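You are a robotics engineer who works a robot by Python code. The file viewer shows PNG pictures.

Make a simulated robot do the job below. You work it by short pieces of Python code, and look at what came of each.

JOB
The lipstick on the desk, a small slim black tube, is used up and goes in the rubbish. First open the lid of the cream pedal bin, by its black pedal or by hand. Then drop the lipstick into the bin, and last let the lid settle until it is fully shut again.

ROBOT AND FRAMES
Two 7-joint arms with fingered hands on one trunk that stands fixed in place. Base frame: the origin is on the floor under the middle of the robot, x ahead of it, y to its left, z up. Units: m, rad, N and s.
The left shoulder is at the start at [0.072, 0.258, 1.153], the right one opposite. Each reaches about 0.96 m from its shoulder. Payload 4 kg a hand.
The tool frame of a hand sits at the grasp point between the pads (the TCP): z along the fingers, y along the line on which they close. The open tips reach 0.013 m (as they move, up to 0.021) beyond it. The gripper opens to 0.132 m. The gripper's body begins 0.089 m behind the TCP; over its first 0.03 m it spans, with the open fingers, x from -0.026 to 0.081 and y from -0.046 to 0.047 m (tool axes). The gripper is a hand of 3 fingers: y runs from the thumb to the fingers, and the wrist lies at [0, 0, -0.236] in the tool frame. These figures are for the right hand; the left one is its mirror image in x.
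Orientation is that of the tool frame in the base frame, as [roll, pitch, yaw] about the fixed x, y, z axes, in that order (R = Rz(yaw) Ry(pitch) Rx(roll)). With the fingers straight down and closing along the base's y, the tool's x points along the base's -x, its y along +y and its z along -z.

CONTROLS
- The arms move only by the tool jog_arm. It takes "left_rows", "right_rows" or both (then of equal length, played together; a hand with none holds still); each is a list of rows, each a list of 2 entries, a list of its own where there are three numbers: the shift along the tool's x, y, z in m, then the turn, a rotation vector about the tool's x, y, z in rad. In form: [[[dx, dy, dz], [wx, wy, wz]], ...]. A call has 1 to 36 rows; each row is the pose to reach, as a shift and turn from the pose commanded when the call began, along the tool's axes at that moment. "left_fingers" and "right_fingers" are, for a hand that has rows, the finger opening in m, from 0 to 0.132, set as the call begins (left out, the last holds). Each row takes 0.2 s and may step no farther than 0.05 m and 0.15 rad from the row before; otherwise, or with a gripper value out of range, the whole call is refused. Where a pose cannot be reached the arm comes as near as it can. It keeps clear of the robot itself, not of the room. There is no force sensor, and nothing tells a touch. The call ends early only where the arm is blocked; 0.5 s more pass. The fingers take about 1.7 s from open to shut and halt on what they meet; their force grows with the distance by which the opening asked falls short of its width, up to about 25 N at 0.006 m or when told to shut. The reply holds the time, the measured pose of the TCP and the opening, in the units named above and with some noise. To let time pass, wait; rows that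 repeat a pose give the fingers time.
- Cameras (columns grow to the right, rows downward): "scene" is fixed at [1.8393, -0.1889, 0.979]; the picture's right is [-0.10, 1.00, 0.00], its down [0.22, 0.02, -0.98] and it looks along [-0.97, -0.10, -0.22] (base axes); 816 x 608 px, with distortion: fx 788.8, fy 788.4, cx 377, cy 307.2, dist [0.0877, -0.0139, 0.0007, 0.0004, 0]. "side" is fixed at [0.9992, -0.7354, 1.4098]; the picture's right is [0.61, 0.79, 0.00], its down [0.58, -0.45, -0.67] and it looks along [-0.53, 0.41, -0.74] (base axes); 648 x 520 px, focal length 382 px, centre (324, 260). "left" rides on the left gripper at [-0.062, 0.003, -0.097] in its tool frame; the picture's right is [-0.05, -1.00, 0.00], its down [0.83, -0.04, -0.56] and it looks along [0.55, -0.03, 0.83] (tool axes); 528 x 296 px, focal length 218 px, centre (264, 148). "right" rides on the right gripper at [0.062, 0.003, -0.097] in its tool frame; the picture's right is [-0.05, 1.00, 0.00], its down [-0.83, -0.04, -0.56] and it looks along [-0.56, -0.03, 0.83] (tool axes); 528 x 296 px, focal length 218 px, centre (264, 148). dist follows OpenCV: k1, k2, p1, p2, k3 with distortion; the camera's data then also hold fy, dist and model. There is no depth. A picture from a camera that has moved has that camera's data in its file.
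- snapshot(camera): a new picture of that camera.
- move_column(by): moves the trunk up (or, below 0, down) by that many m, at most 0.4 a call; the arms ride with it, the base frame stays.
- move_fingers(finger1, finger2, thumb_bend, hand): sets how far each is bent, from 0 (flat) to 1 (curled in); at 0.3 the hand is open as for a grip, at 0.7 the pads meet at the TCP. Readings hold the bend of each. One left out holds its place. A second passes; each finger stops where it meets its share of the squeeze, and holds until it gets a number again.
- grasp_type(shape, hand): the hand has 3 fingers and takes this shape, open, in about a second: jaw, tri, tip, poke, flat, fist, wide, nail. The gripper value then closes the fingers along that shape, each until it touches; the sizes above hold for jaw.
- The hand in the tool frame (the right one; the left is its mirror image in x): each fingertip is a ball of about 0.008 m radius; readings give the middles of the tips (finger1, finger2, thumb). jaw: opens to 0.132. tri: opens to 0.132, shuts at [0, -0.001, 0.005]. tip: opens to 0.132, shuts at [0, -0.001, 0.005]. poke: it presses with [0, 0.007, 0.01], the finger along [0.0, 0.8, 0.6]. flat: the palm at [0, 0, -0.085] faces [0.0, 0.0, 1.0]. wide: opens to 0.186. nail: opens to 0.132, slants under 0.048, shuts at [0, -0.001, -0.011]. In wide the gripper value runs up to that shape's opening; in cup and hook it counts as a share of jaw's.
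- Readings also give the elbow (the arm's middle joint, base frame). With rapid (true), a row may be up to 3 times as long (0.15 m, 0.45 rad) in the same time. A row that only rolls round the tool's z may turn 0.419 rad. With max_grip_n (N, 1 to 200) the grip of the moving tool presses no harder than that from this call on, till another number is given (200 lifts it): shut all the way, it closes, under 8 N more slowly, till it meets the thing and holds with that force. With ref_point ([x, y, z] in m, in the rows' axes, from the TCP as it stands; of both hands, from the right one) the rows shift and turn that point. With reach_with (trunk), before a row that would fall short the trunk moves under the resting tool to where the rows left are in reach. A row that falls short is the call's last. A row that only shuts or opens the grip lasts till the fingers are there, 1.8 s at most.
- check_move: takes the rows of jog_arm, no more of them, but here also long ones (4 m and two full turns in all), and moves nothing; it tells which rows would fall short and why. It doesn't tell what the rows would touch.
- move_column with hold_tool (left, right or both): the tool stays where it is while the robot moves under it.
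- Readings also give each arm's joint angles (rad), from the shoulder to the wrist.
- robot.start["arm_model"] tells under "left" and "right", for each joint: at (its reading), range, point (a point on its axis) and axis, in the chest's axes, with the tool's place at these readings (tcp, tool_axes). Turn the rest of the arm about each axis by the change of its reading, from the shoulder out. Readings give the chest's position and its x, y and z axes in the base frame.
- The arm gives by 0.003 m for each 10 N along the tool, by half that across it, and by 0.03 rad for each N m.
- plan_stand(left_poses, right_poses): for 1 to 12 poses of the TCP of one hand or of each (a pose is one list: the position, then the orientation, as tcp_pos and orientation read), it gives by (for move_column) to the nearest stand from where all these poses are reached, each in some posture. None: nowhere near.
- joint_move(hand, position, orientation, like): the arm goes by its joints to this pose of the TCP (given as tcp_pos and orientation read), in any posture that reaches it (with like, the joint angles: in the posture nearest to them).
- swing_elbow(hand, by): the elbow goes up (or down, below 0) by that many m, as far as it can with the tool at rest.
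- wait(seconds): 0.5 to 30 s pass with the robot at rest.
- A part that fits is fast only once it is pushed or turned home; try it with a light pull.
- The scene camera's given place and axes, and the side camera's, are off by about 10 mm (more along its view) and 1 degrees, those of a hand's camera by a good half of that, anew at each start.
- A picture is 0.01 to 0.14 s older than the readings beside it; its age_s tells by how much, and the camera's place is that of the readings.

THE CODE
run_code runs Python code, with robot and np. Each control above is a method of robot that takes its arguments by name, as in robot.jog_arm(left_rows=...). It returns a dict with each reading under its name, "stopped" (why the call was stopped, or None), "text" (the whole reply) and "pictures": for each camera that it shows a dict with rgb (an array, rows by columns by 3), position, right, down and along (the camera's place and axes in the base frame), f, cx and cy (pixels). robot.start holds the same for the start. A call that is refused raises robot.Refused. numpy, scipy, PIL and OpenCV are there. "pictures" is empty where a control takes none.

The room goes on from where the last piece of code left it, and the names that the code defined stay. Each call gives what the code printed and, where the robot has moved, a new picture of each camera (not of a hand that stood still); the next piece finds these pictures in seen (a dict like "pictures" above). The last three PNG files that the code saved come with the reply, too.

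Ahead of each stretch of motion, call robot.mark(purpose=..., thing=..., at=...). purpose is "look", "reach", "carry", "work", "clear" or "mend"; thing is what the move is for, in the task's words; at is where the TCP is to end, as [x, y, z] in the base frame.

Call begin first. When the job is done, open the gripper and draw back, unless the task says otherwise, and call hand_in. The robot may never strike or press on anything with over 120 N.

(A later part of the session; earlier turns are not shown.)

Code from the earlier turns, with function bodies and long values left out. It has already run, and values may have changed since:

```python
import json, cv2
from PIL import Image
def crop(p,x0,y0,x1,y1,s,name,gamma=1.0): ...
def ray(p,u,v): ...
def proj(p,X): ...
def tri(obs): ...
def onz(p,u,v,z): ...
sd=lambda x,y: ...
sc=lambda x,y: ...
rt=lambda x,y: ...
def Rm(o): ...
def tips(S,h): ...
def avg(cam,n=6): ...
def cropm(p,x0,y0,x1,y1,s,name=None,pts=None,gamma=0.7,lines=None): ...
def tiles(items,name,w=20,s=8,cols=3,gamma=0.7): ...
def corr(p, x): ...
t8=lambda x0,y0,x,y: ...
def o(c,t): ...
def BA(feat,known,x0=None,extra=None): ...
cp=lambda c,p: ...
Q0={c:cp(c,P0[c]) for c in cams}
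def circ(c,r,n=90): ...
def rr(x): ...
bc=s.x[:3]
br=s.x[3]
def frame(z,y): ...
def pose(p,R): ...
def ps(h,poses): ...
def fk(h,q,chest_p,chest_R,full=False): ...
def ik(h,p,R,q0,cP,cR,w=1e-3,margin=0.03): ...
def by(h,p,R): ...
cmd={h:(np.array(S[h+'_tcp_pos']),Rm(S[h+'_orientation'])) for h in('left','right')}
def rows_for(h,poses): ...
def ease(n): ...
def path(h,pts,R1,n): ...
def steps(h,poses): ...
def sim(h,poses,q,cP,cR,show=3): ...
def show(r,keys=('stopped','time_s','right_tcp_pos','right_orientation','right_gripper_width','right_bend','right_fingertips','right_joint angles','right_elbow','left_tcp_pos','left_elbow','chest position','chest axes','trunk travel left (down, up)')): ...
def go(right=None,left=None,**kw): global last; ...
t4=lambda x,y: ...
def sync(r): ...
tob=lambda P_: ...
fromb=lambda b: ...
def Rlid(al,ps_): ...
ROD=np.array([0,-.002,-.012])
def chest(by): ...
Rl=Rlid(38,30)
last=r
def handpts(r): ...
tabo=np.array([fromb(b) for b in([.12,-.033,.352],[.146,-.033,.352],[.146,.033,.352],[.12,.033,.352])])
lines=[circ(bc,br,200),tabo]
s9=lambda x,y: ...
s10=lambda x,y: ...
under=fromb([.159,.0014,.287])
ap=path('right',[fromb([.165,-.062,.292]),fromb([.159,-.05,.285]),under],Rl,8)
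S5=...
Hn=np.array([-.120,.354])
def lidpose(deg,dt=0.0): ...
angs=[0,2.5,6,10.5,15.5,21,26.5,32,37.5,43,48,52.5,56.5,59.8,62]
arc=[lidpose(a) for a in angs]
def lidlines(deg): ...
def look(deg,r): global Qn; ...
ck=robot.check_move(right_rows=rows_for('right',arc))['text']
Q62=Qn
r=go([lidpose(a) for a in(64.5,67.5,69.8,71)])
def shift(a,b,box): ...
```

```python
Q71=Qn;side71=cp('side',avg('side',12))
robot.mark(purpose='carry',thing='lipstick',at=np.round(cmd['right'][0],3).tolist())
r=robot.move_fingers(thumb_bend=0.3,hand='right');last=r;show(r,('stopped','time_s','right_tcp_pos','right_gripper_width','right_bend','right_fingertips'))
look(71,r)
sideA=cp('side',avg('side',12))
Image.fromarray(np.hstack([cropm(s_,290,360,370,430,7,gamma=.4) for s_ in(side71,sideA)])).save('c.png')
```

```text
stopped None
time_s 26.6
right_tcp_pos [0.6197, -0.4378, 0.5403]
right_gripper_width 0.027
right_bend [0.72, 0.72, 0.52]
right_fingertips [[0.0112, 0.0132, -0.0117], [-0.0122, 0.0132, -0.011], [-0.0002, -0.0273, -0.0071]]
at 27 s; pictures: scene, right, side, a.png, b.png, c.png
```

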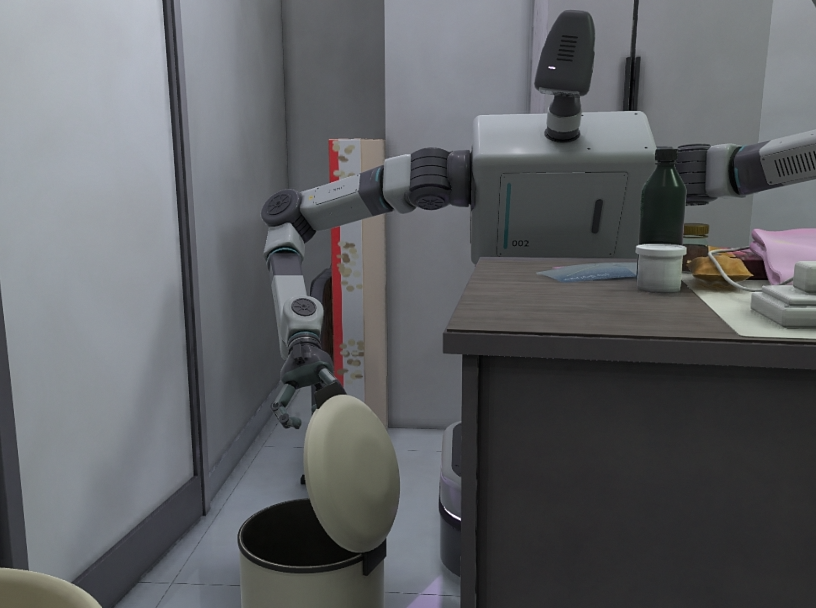

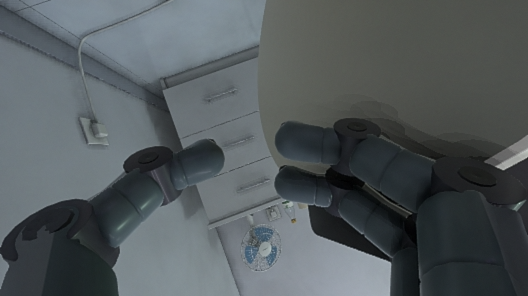

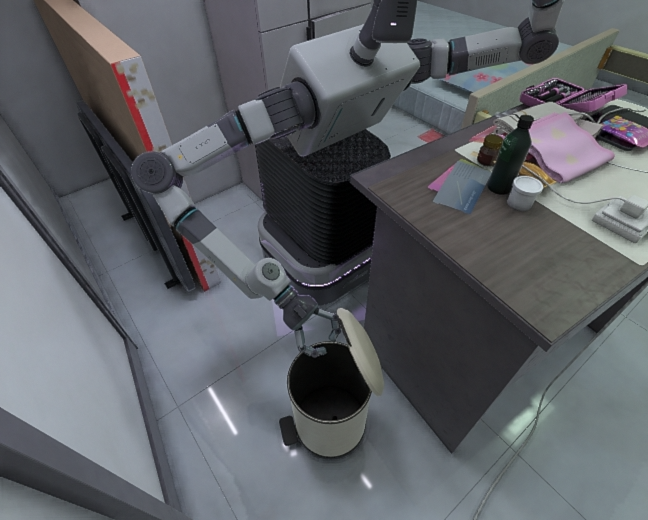

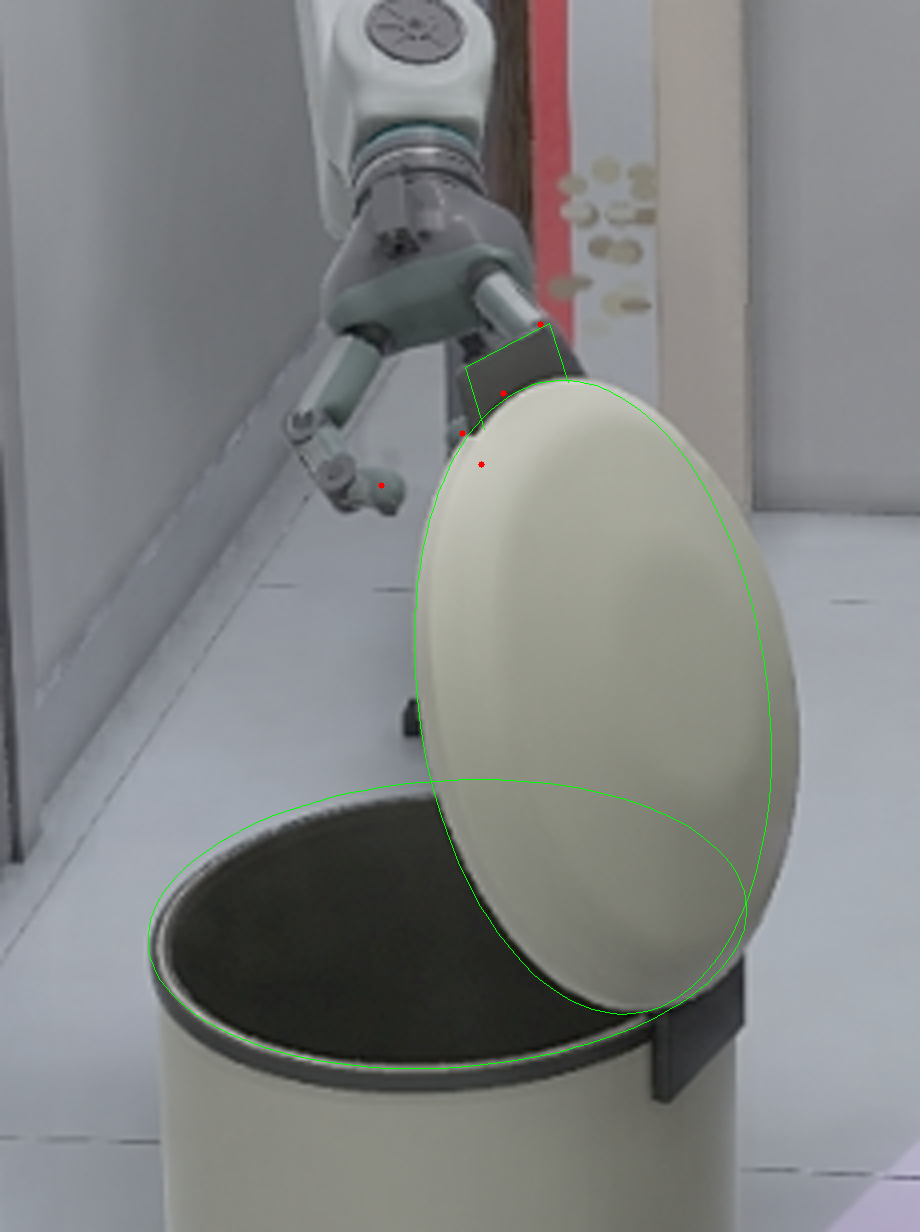

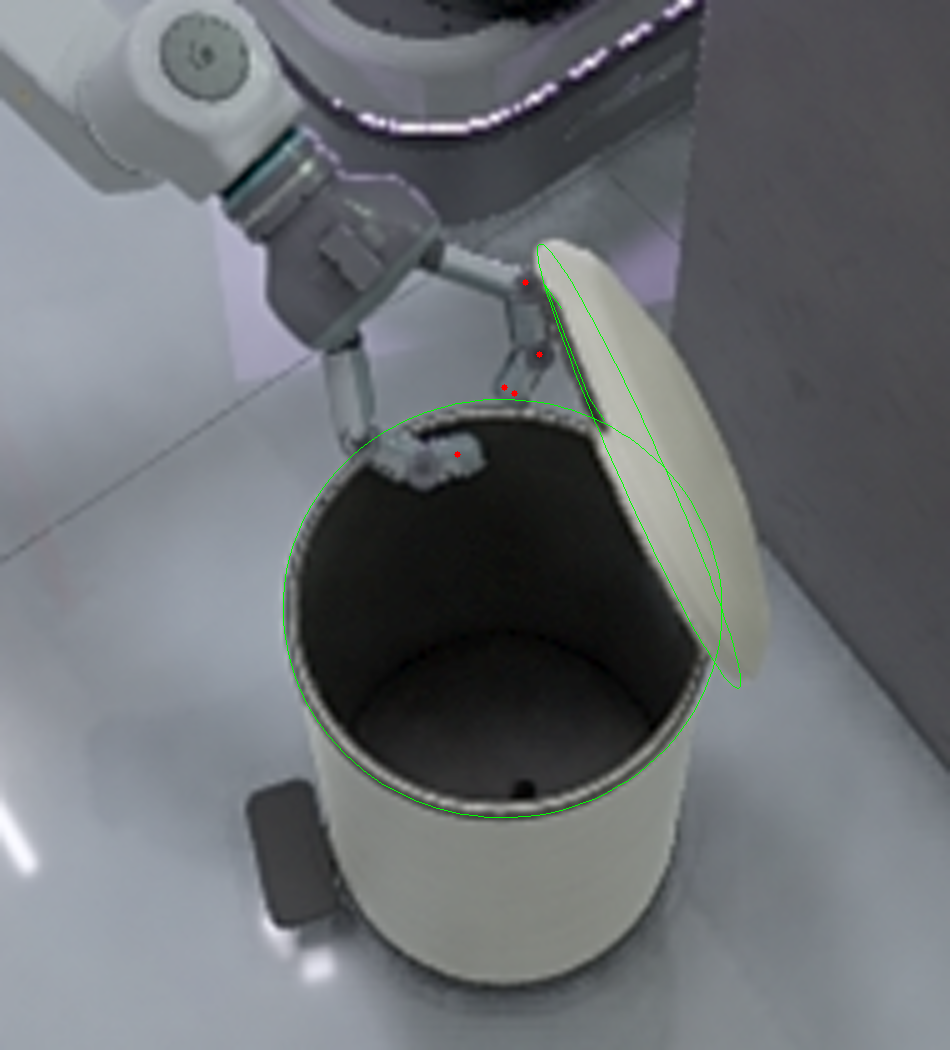

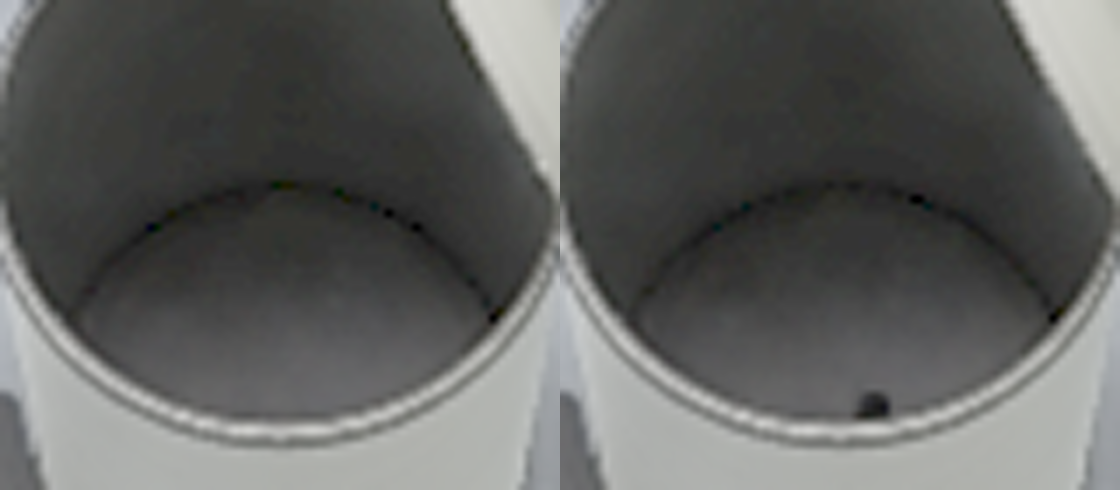

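```python
down=[lidpose(a) for a in(69,65.5,61,56,50.5,45,39.5,34,28.5,23,17.5,12.5,8,4.5,1.5)]
out=[(fromb(b),Rl) for b in([.159,.001,.291],[.159,-.006,.286],[.160,-.022,.286],[.163,-.042,.288],[.171,-.062,.295],[.181,-.077,.305])]
print(steps('right',down+out))
ck=robot.check_move(right_rows=rows_for('right',down+out))['text'];print(ck)
if ck.startswith('every'):
    robot.mark(purpose='work',thing='lid of the pedal bin',at=out[-1][0].round(3).tolist())
    r=go(down+out);show(r,('stopped','time_s','right_tcp_pos','right_gripper_width','right_bend','right_fingertips'))
    look(0,r)
```

```text
(np.float64(0.024438866501889145), 0.0)
every row is in reach
right fingertips at the last pose, as now bent (base frame): [[0.462, -0.567, 0.304], [0.476, -0.573, 0.323], [0.475, -0.607, 0.298]]
stopped None
time_s 31.3
right_tcp_pos [0.4781, -0.5796, 0.3036]
right_gripper_width 0.0697
right_bend [0.72, 0.72, 0.31]
right_fingertips [[0.0112, 0.0132, -0.0117], [-0.0122, 0.0132, -0.011], [-0.0001, -0.0689, 0.005]]
at 31 s; pictures: scene, right, side, a.png, b.png
```

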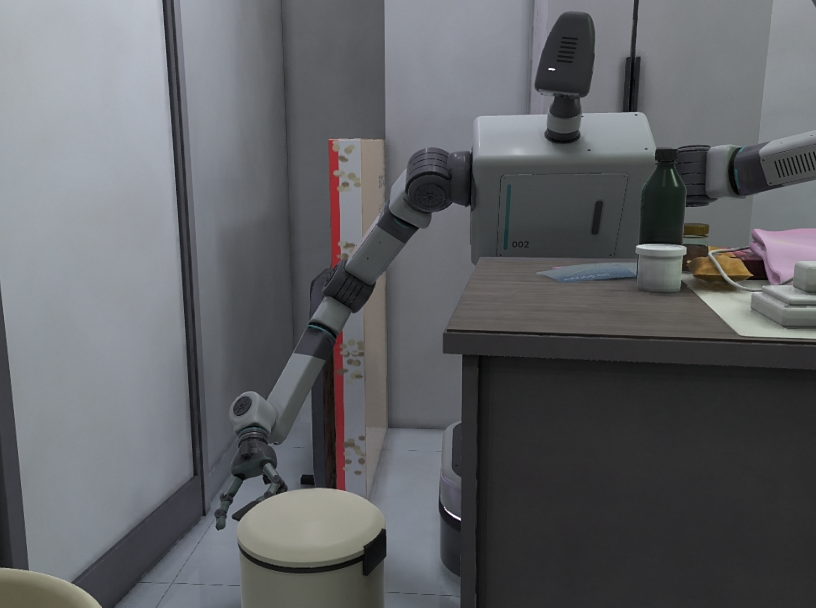

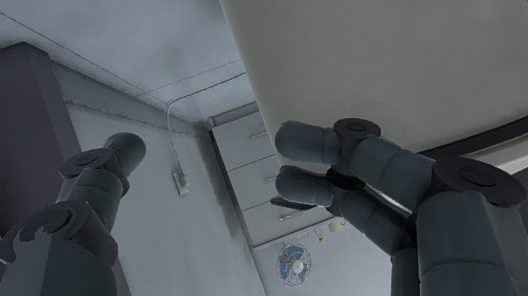

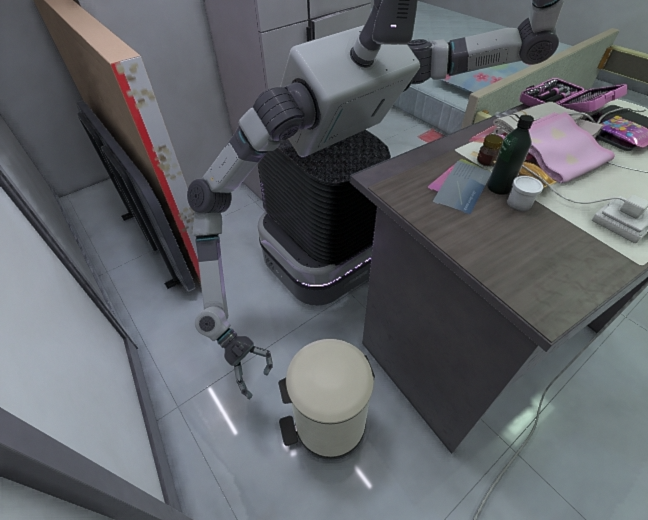

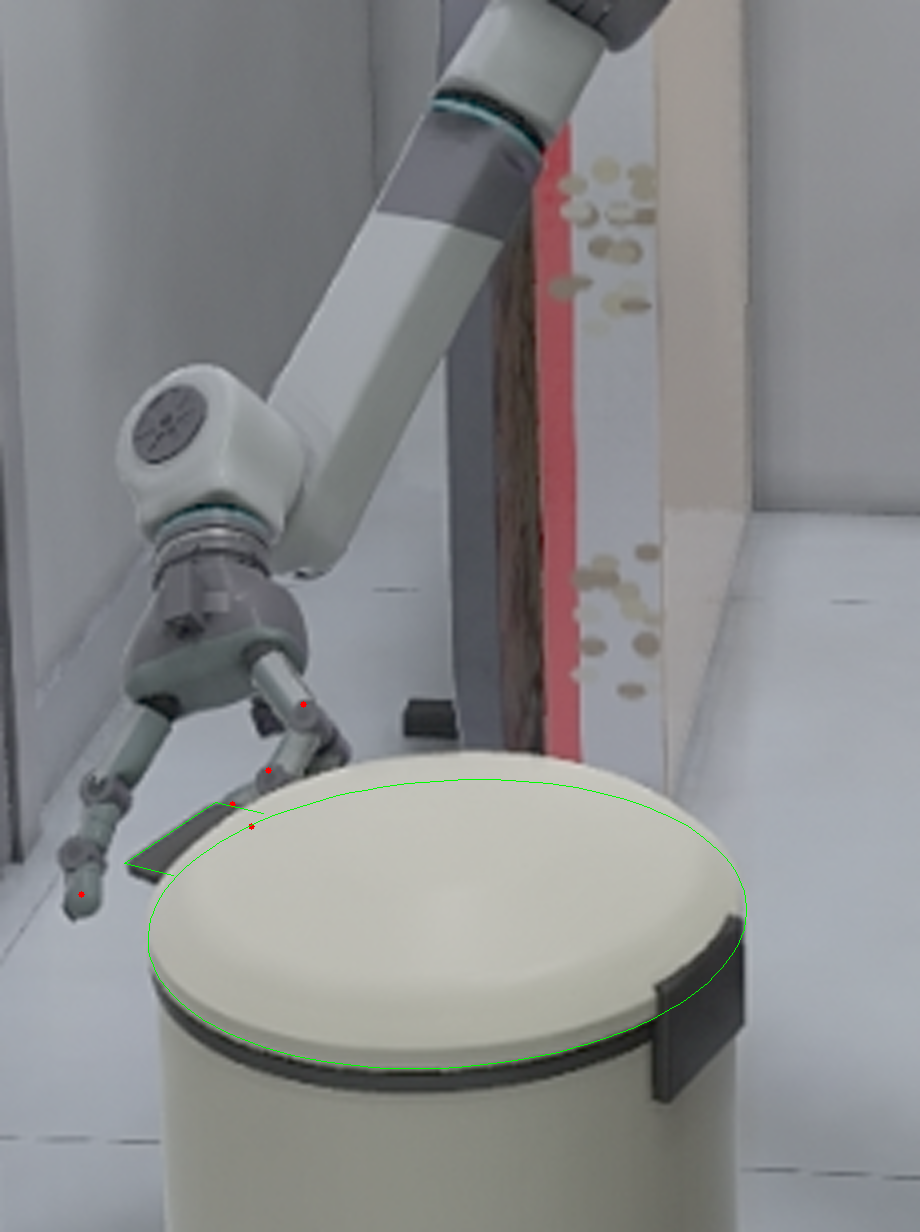

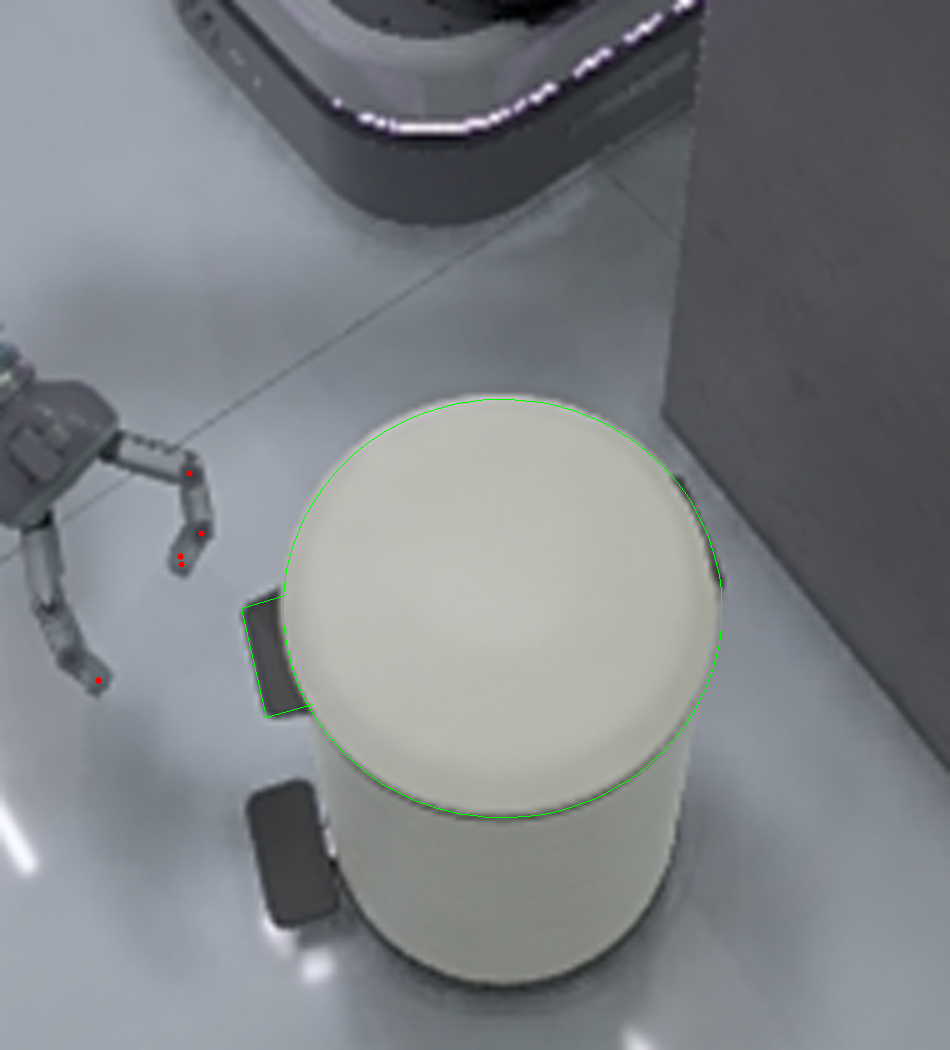

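```python
p0,R0=cmd['right'];end=np.array([.48,-.67,.54])
back=path('right',[p0+[-.015,-.06,.07],end],Rl,9);print(steps('right',back))
q=sim('right',back,last['right_joint angles'],np.array(last['chest position']),np.array(last['chest axes']).T,show=4)
ck=robot.check_move(right_rows=rows_for('right',back))['text'];print(ck)
elb=fk('right',q,np.array(last['chest position']),np.array(last['chest axes']).T,True)[2][3]
if ck.startswith('every') and elb[0]>-.05:
    robot.mark(purpose='clear',thing='pedal bin',at=end.tolist())
    r=go(back,right_fingers=0.132,max_grip_n=200);show(r,('stopped','time_s','right_tcp_pos','right_gripper_width','right_elbow'))
    E={c:cp(c,avg(c,6)) for c in('scene','side')}
    print('tab px',shift(Q0['scene'],E['scene'],(226,494,262,526)),'lid px',shift(Q0['scene'],E['scene'],(226,486,392,580)),'bin side px',shift(Q0['side'],E['side'],(272,335,380,462)))
    Image.fromarray(np.hstack([cropm(s_,220,470,400,608,3) for s_ in(Q0['scene'],E['scene'])])).save('a.png')
    Image.fromarray(np.hstack([cropm(s_,340,60,648,280,2) for s_ in(Q0['side'],E['side'])])).save('b.png')
```

```text
(np.float64(0.03676078349790916), 7.56018114565411e-17)
0 [ 0.477 -0.589  0.316] [-0.06  0.62  0.18  1.13 -0.57  0.67 -0.21] 0.0 0.0 elb [ 0.05 -0.46  0.67] wr [ 0.28 -0.64  0.44]
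4 [ 0.472 -0.639  0.415] [-0.3   0.76  0.37  1.33 -0.55  0.67 -0.03] 0.0 0.0 elb [ 0.02 -0.5   0.73] wr [ 0.28 -0.69  0.54]
8 [ 0.48 -0.67  0.54] [-0.6   0.85  0.7   1.52 -0.56  0.69  0.2 ] 0.0 0.0 elb [-0.   -0.53  0.81] wr [ 0.29 -0.72  0.67]
every row is in reach
right fingertips at the last pose, as now bent (base frame): [[0.463, -0.657, 0.539], [0.476, -0.662, 0.558], [0.487, -0.734, 0.515]]
stopped None
time_s 33.5
right_tcp_pos [0.4779, -0.6715, 0.5386]
right_gripper_width 0.1315
right_elbow [-0.0051, -0.5297, 0.8106]
tab px (0.953, array([-0.29,  0.07], dtype=float32)) lid px (0.996, array([-0.07, -0.02], dtype=float32)) bin side px (0.984, array([-0.18,  0.19], dtype=float32))
at 34 s; pictures: scene, right, side, a.png, b.png
```

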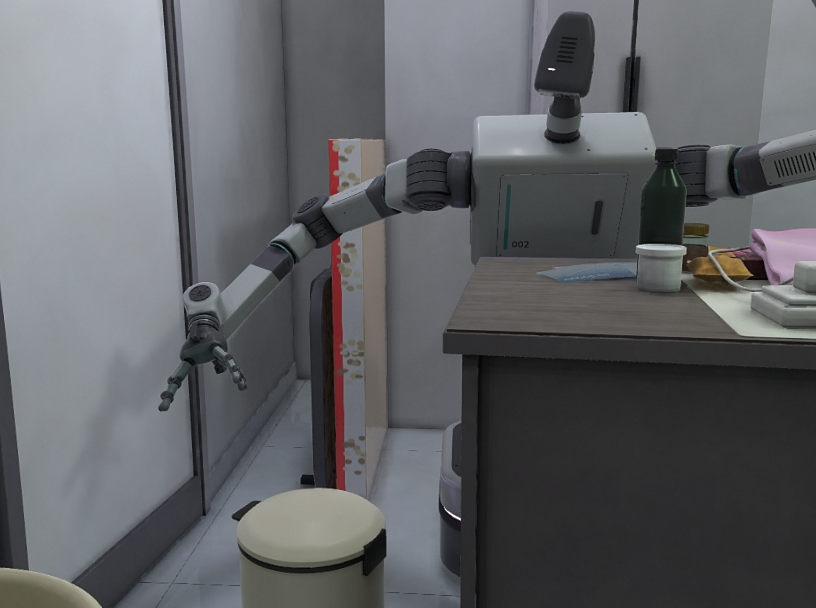

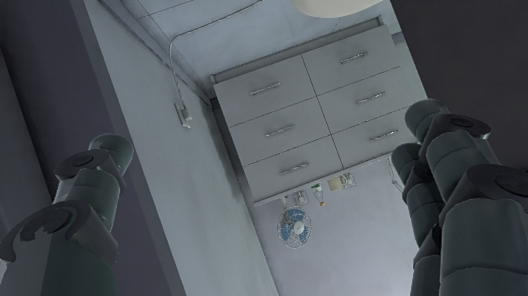

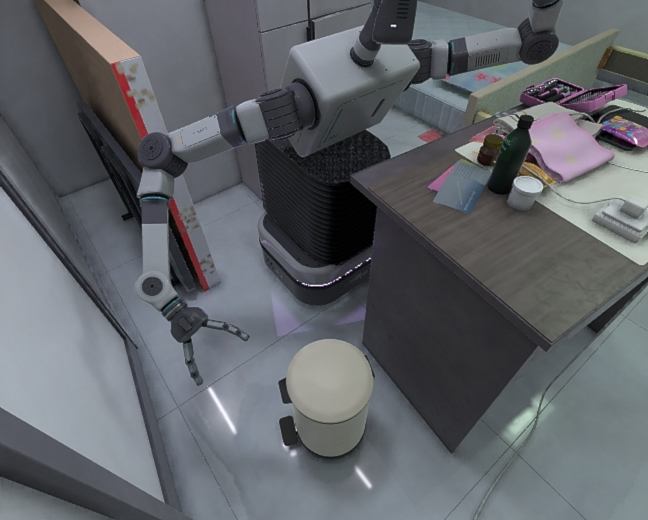

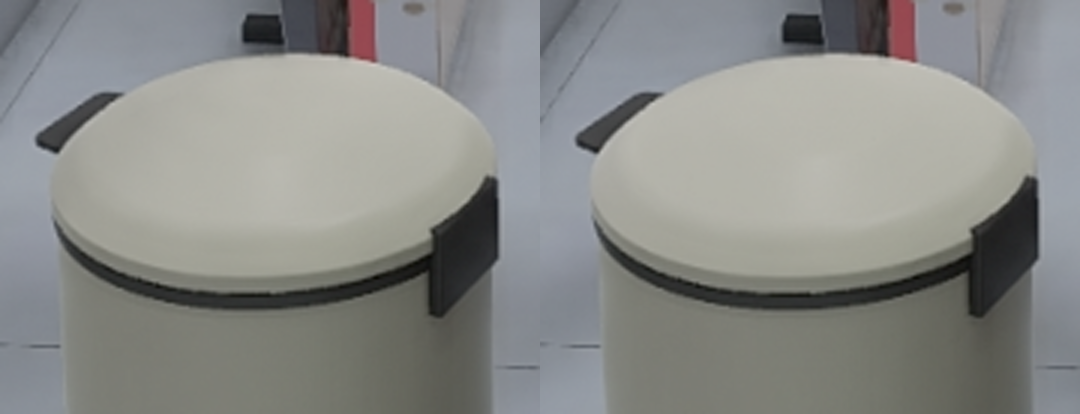

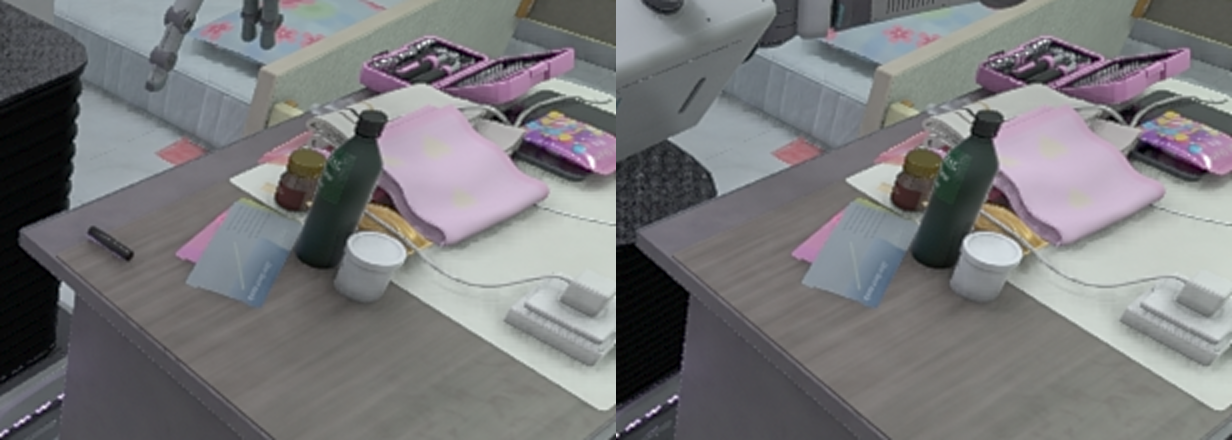

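Request:
hand_in()

```text
Handed in.
```

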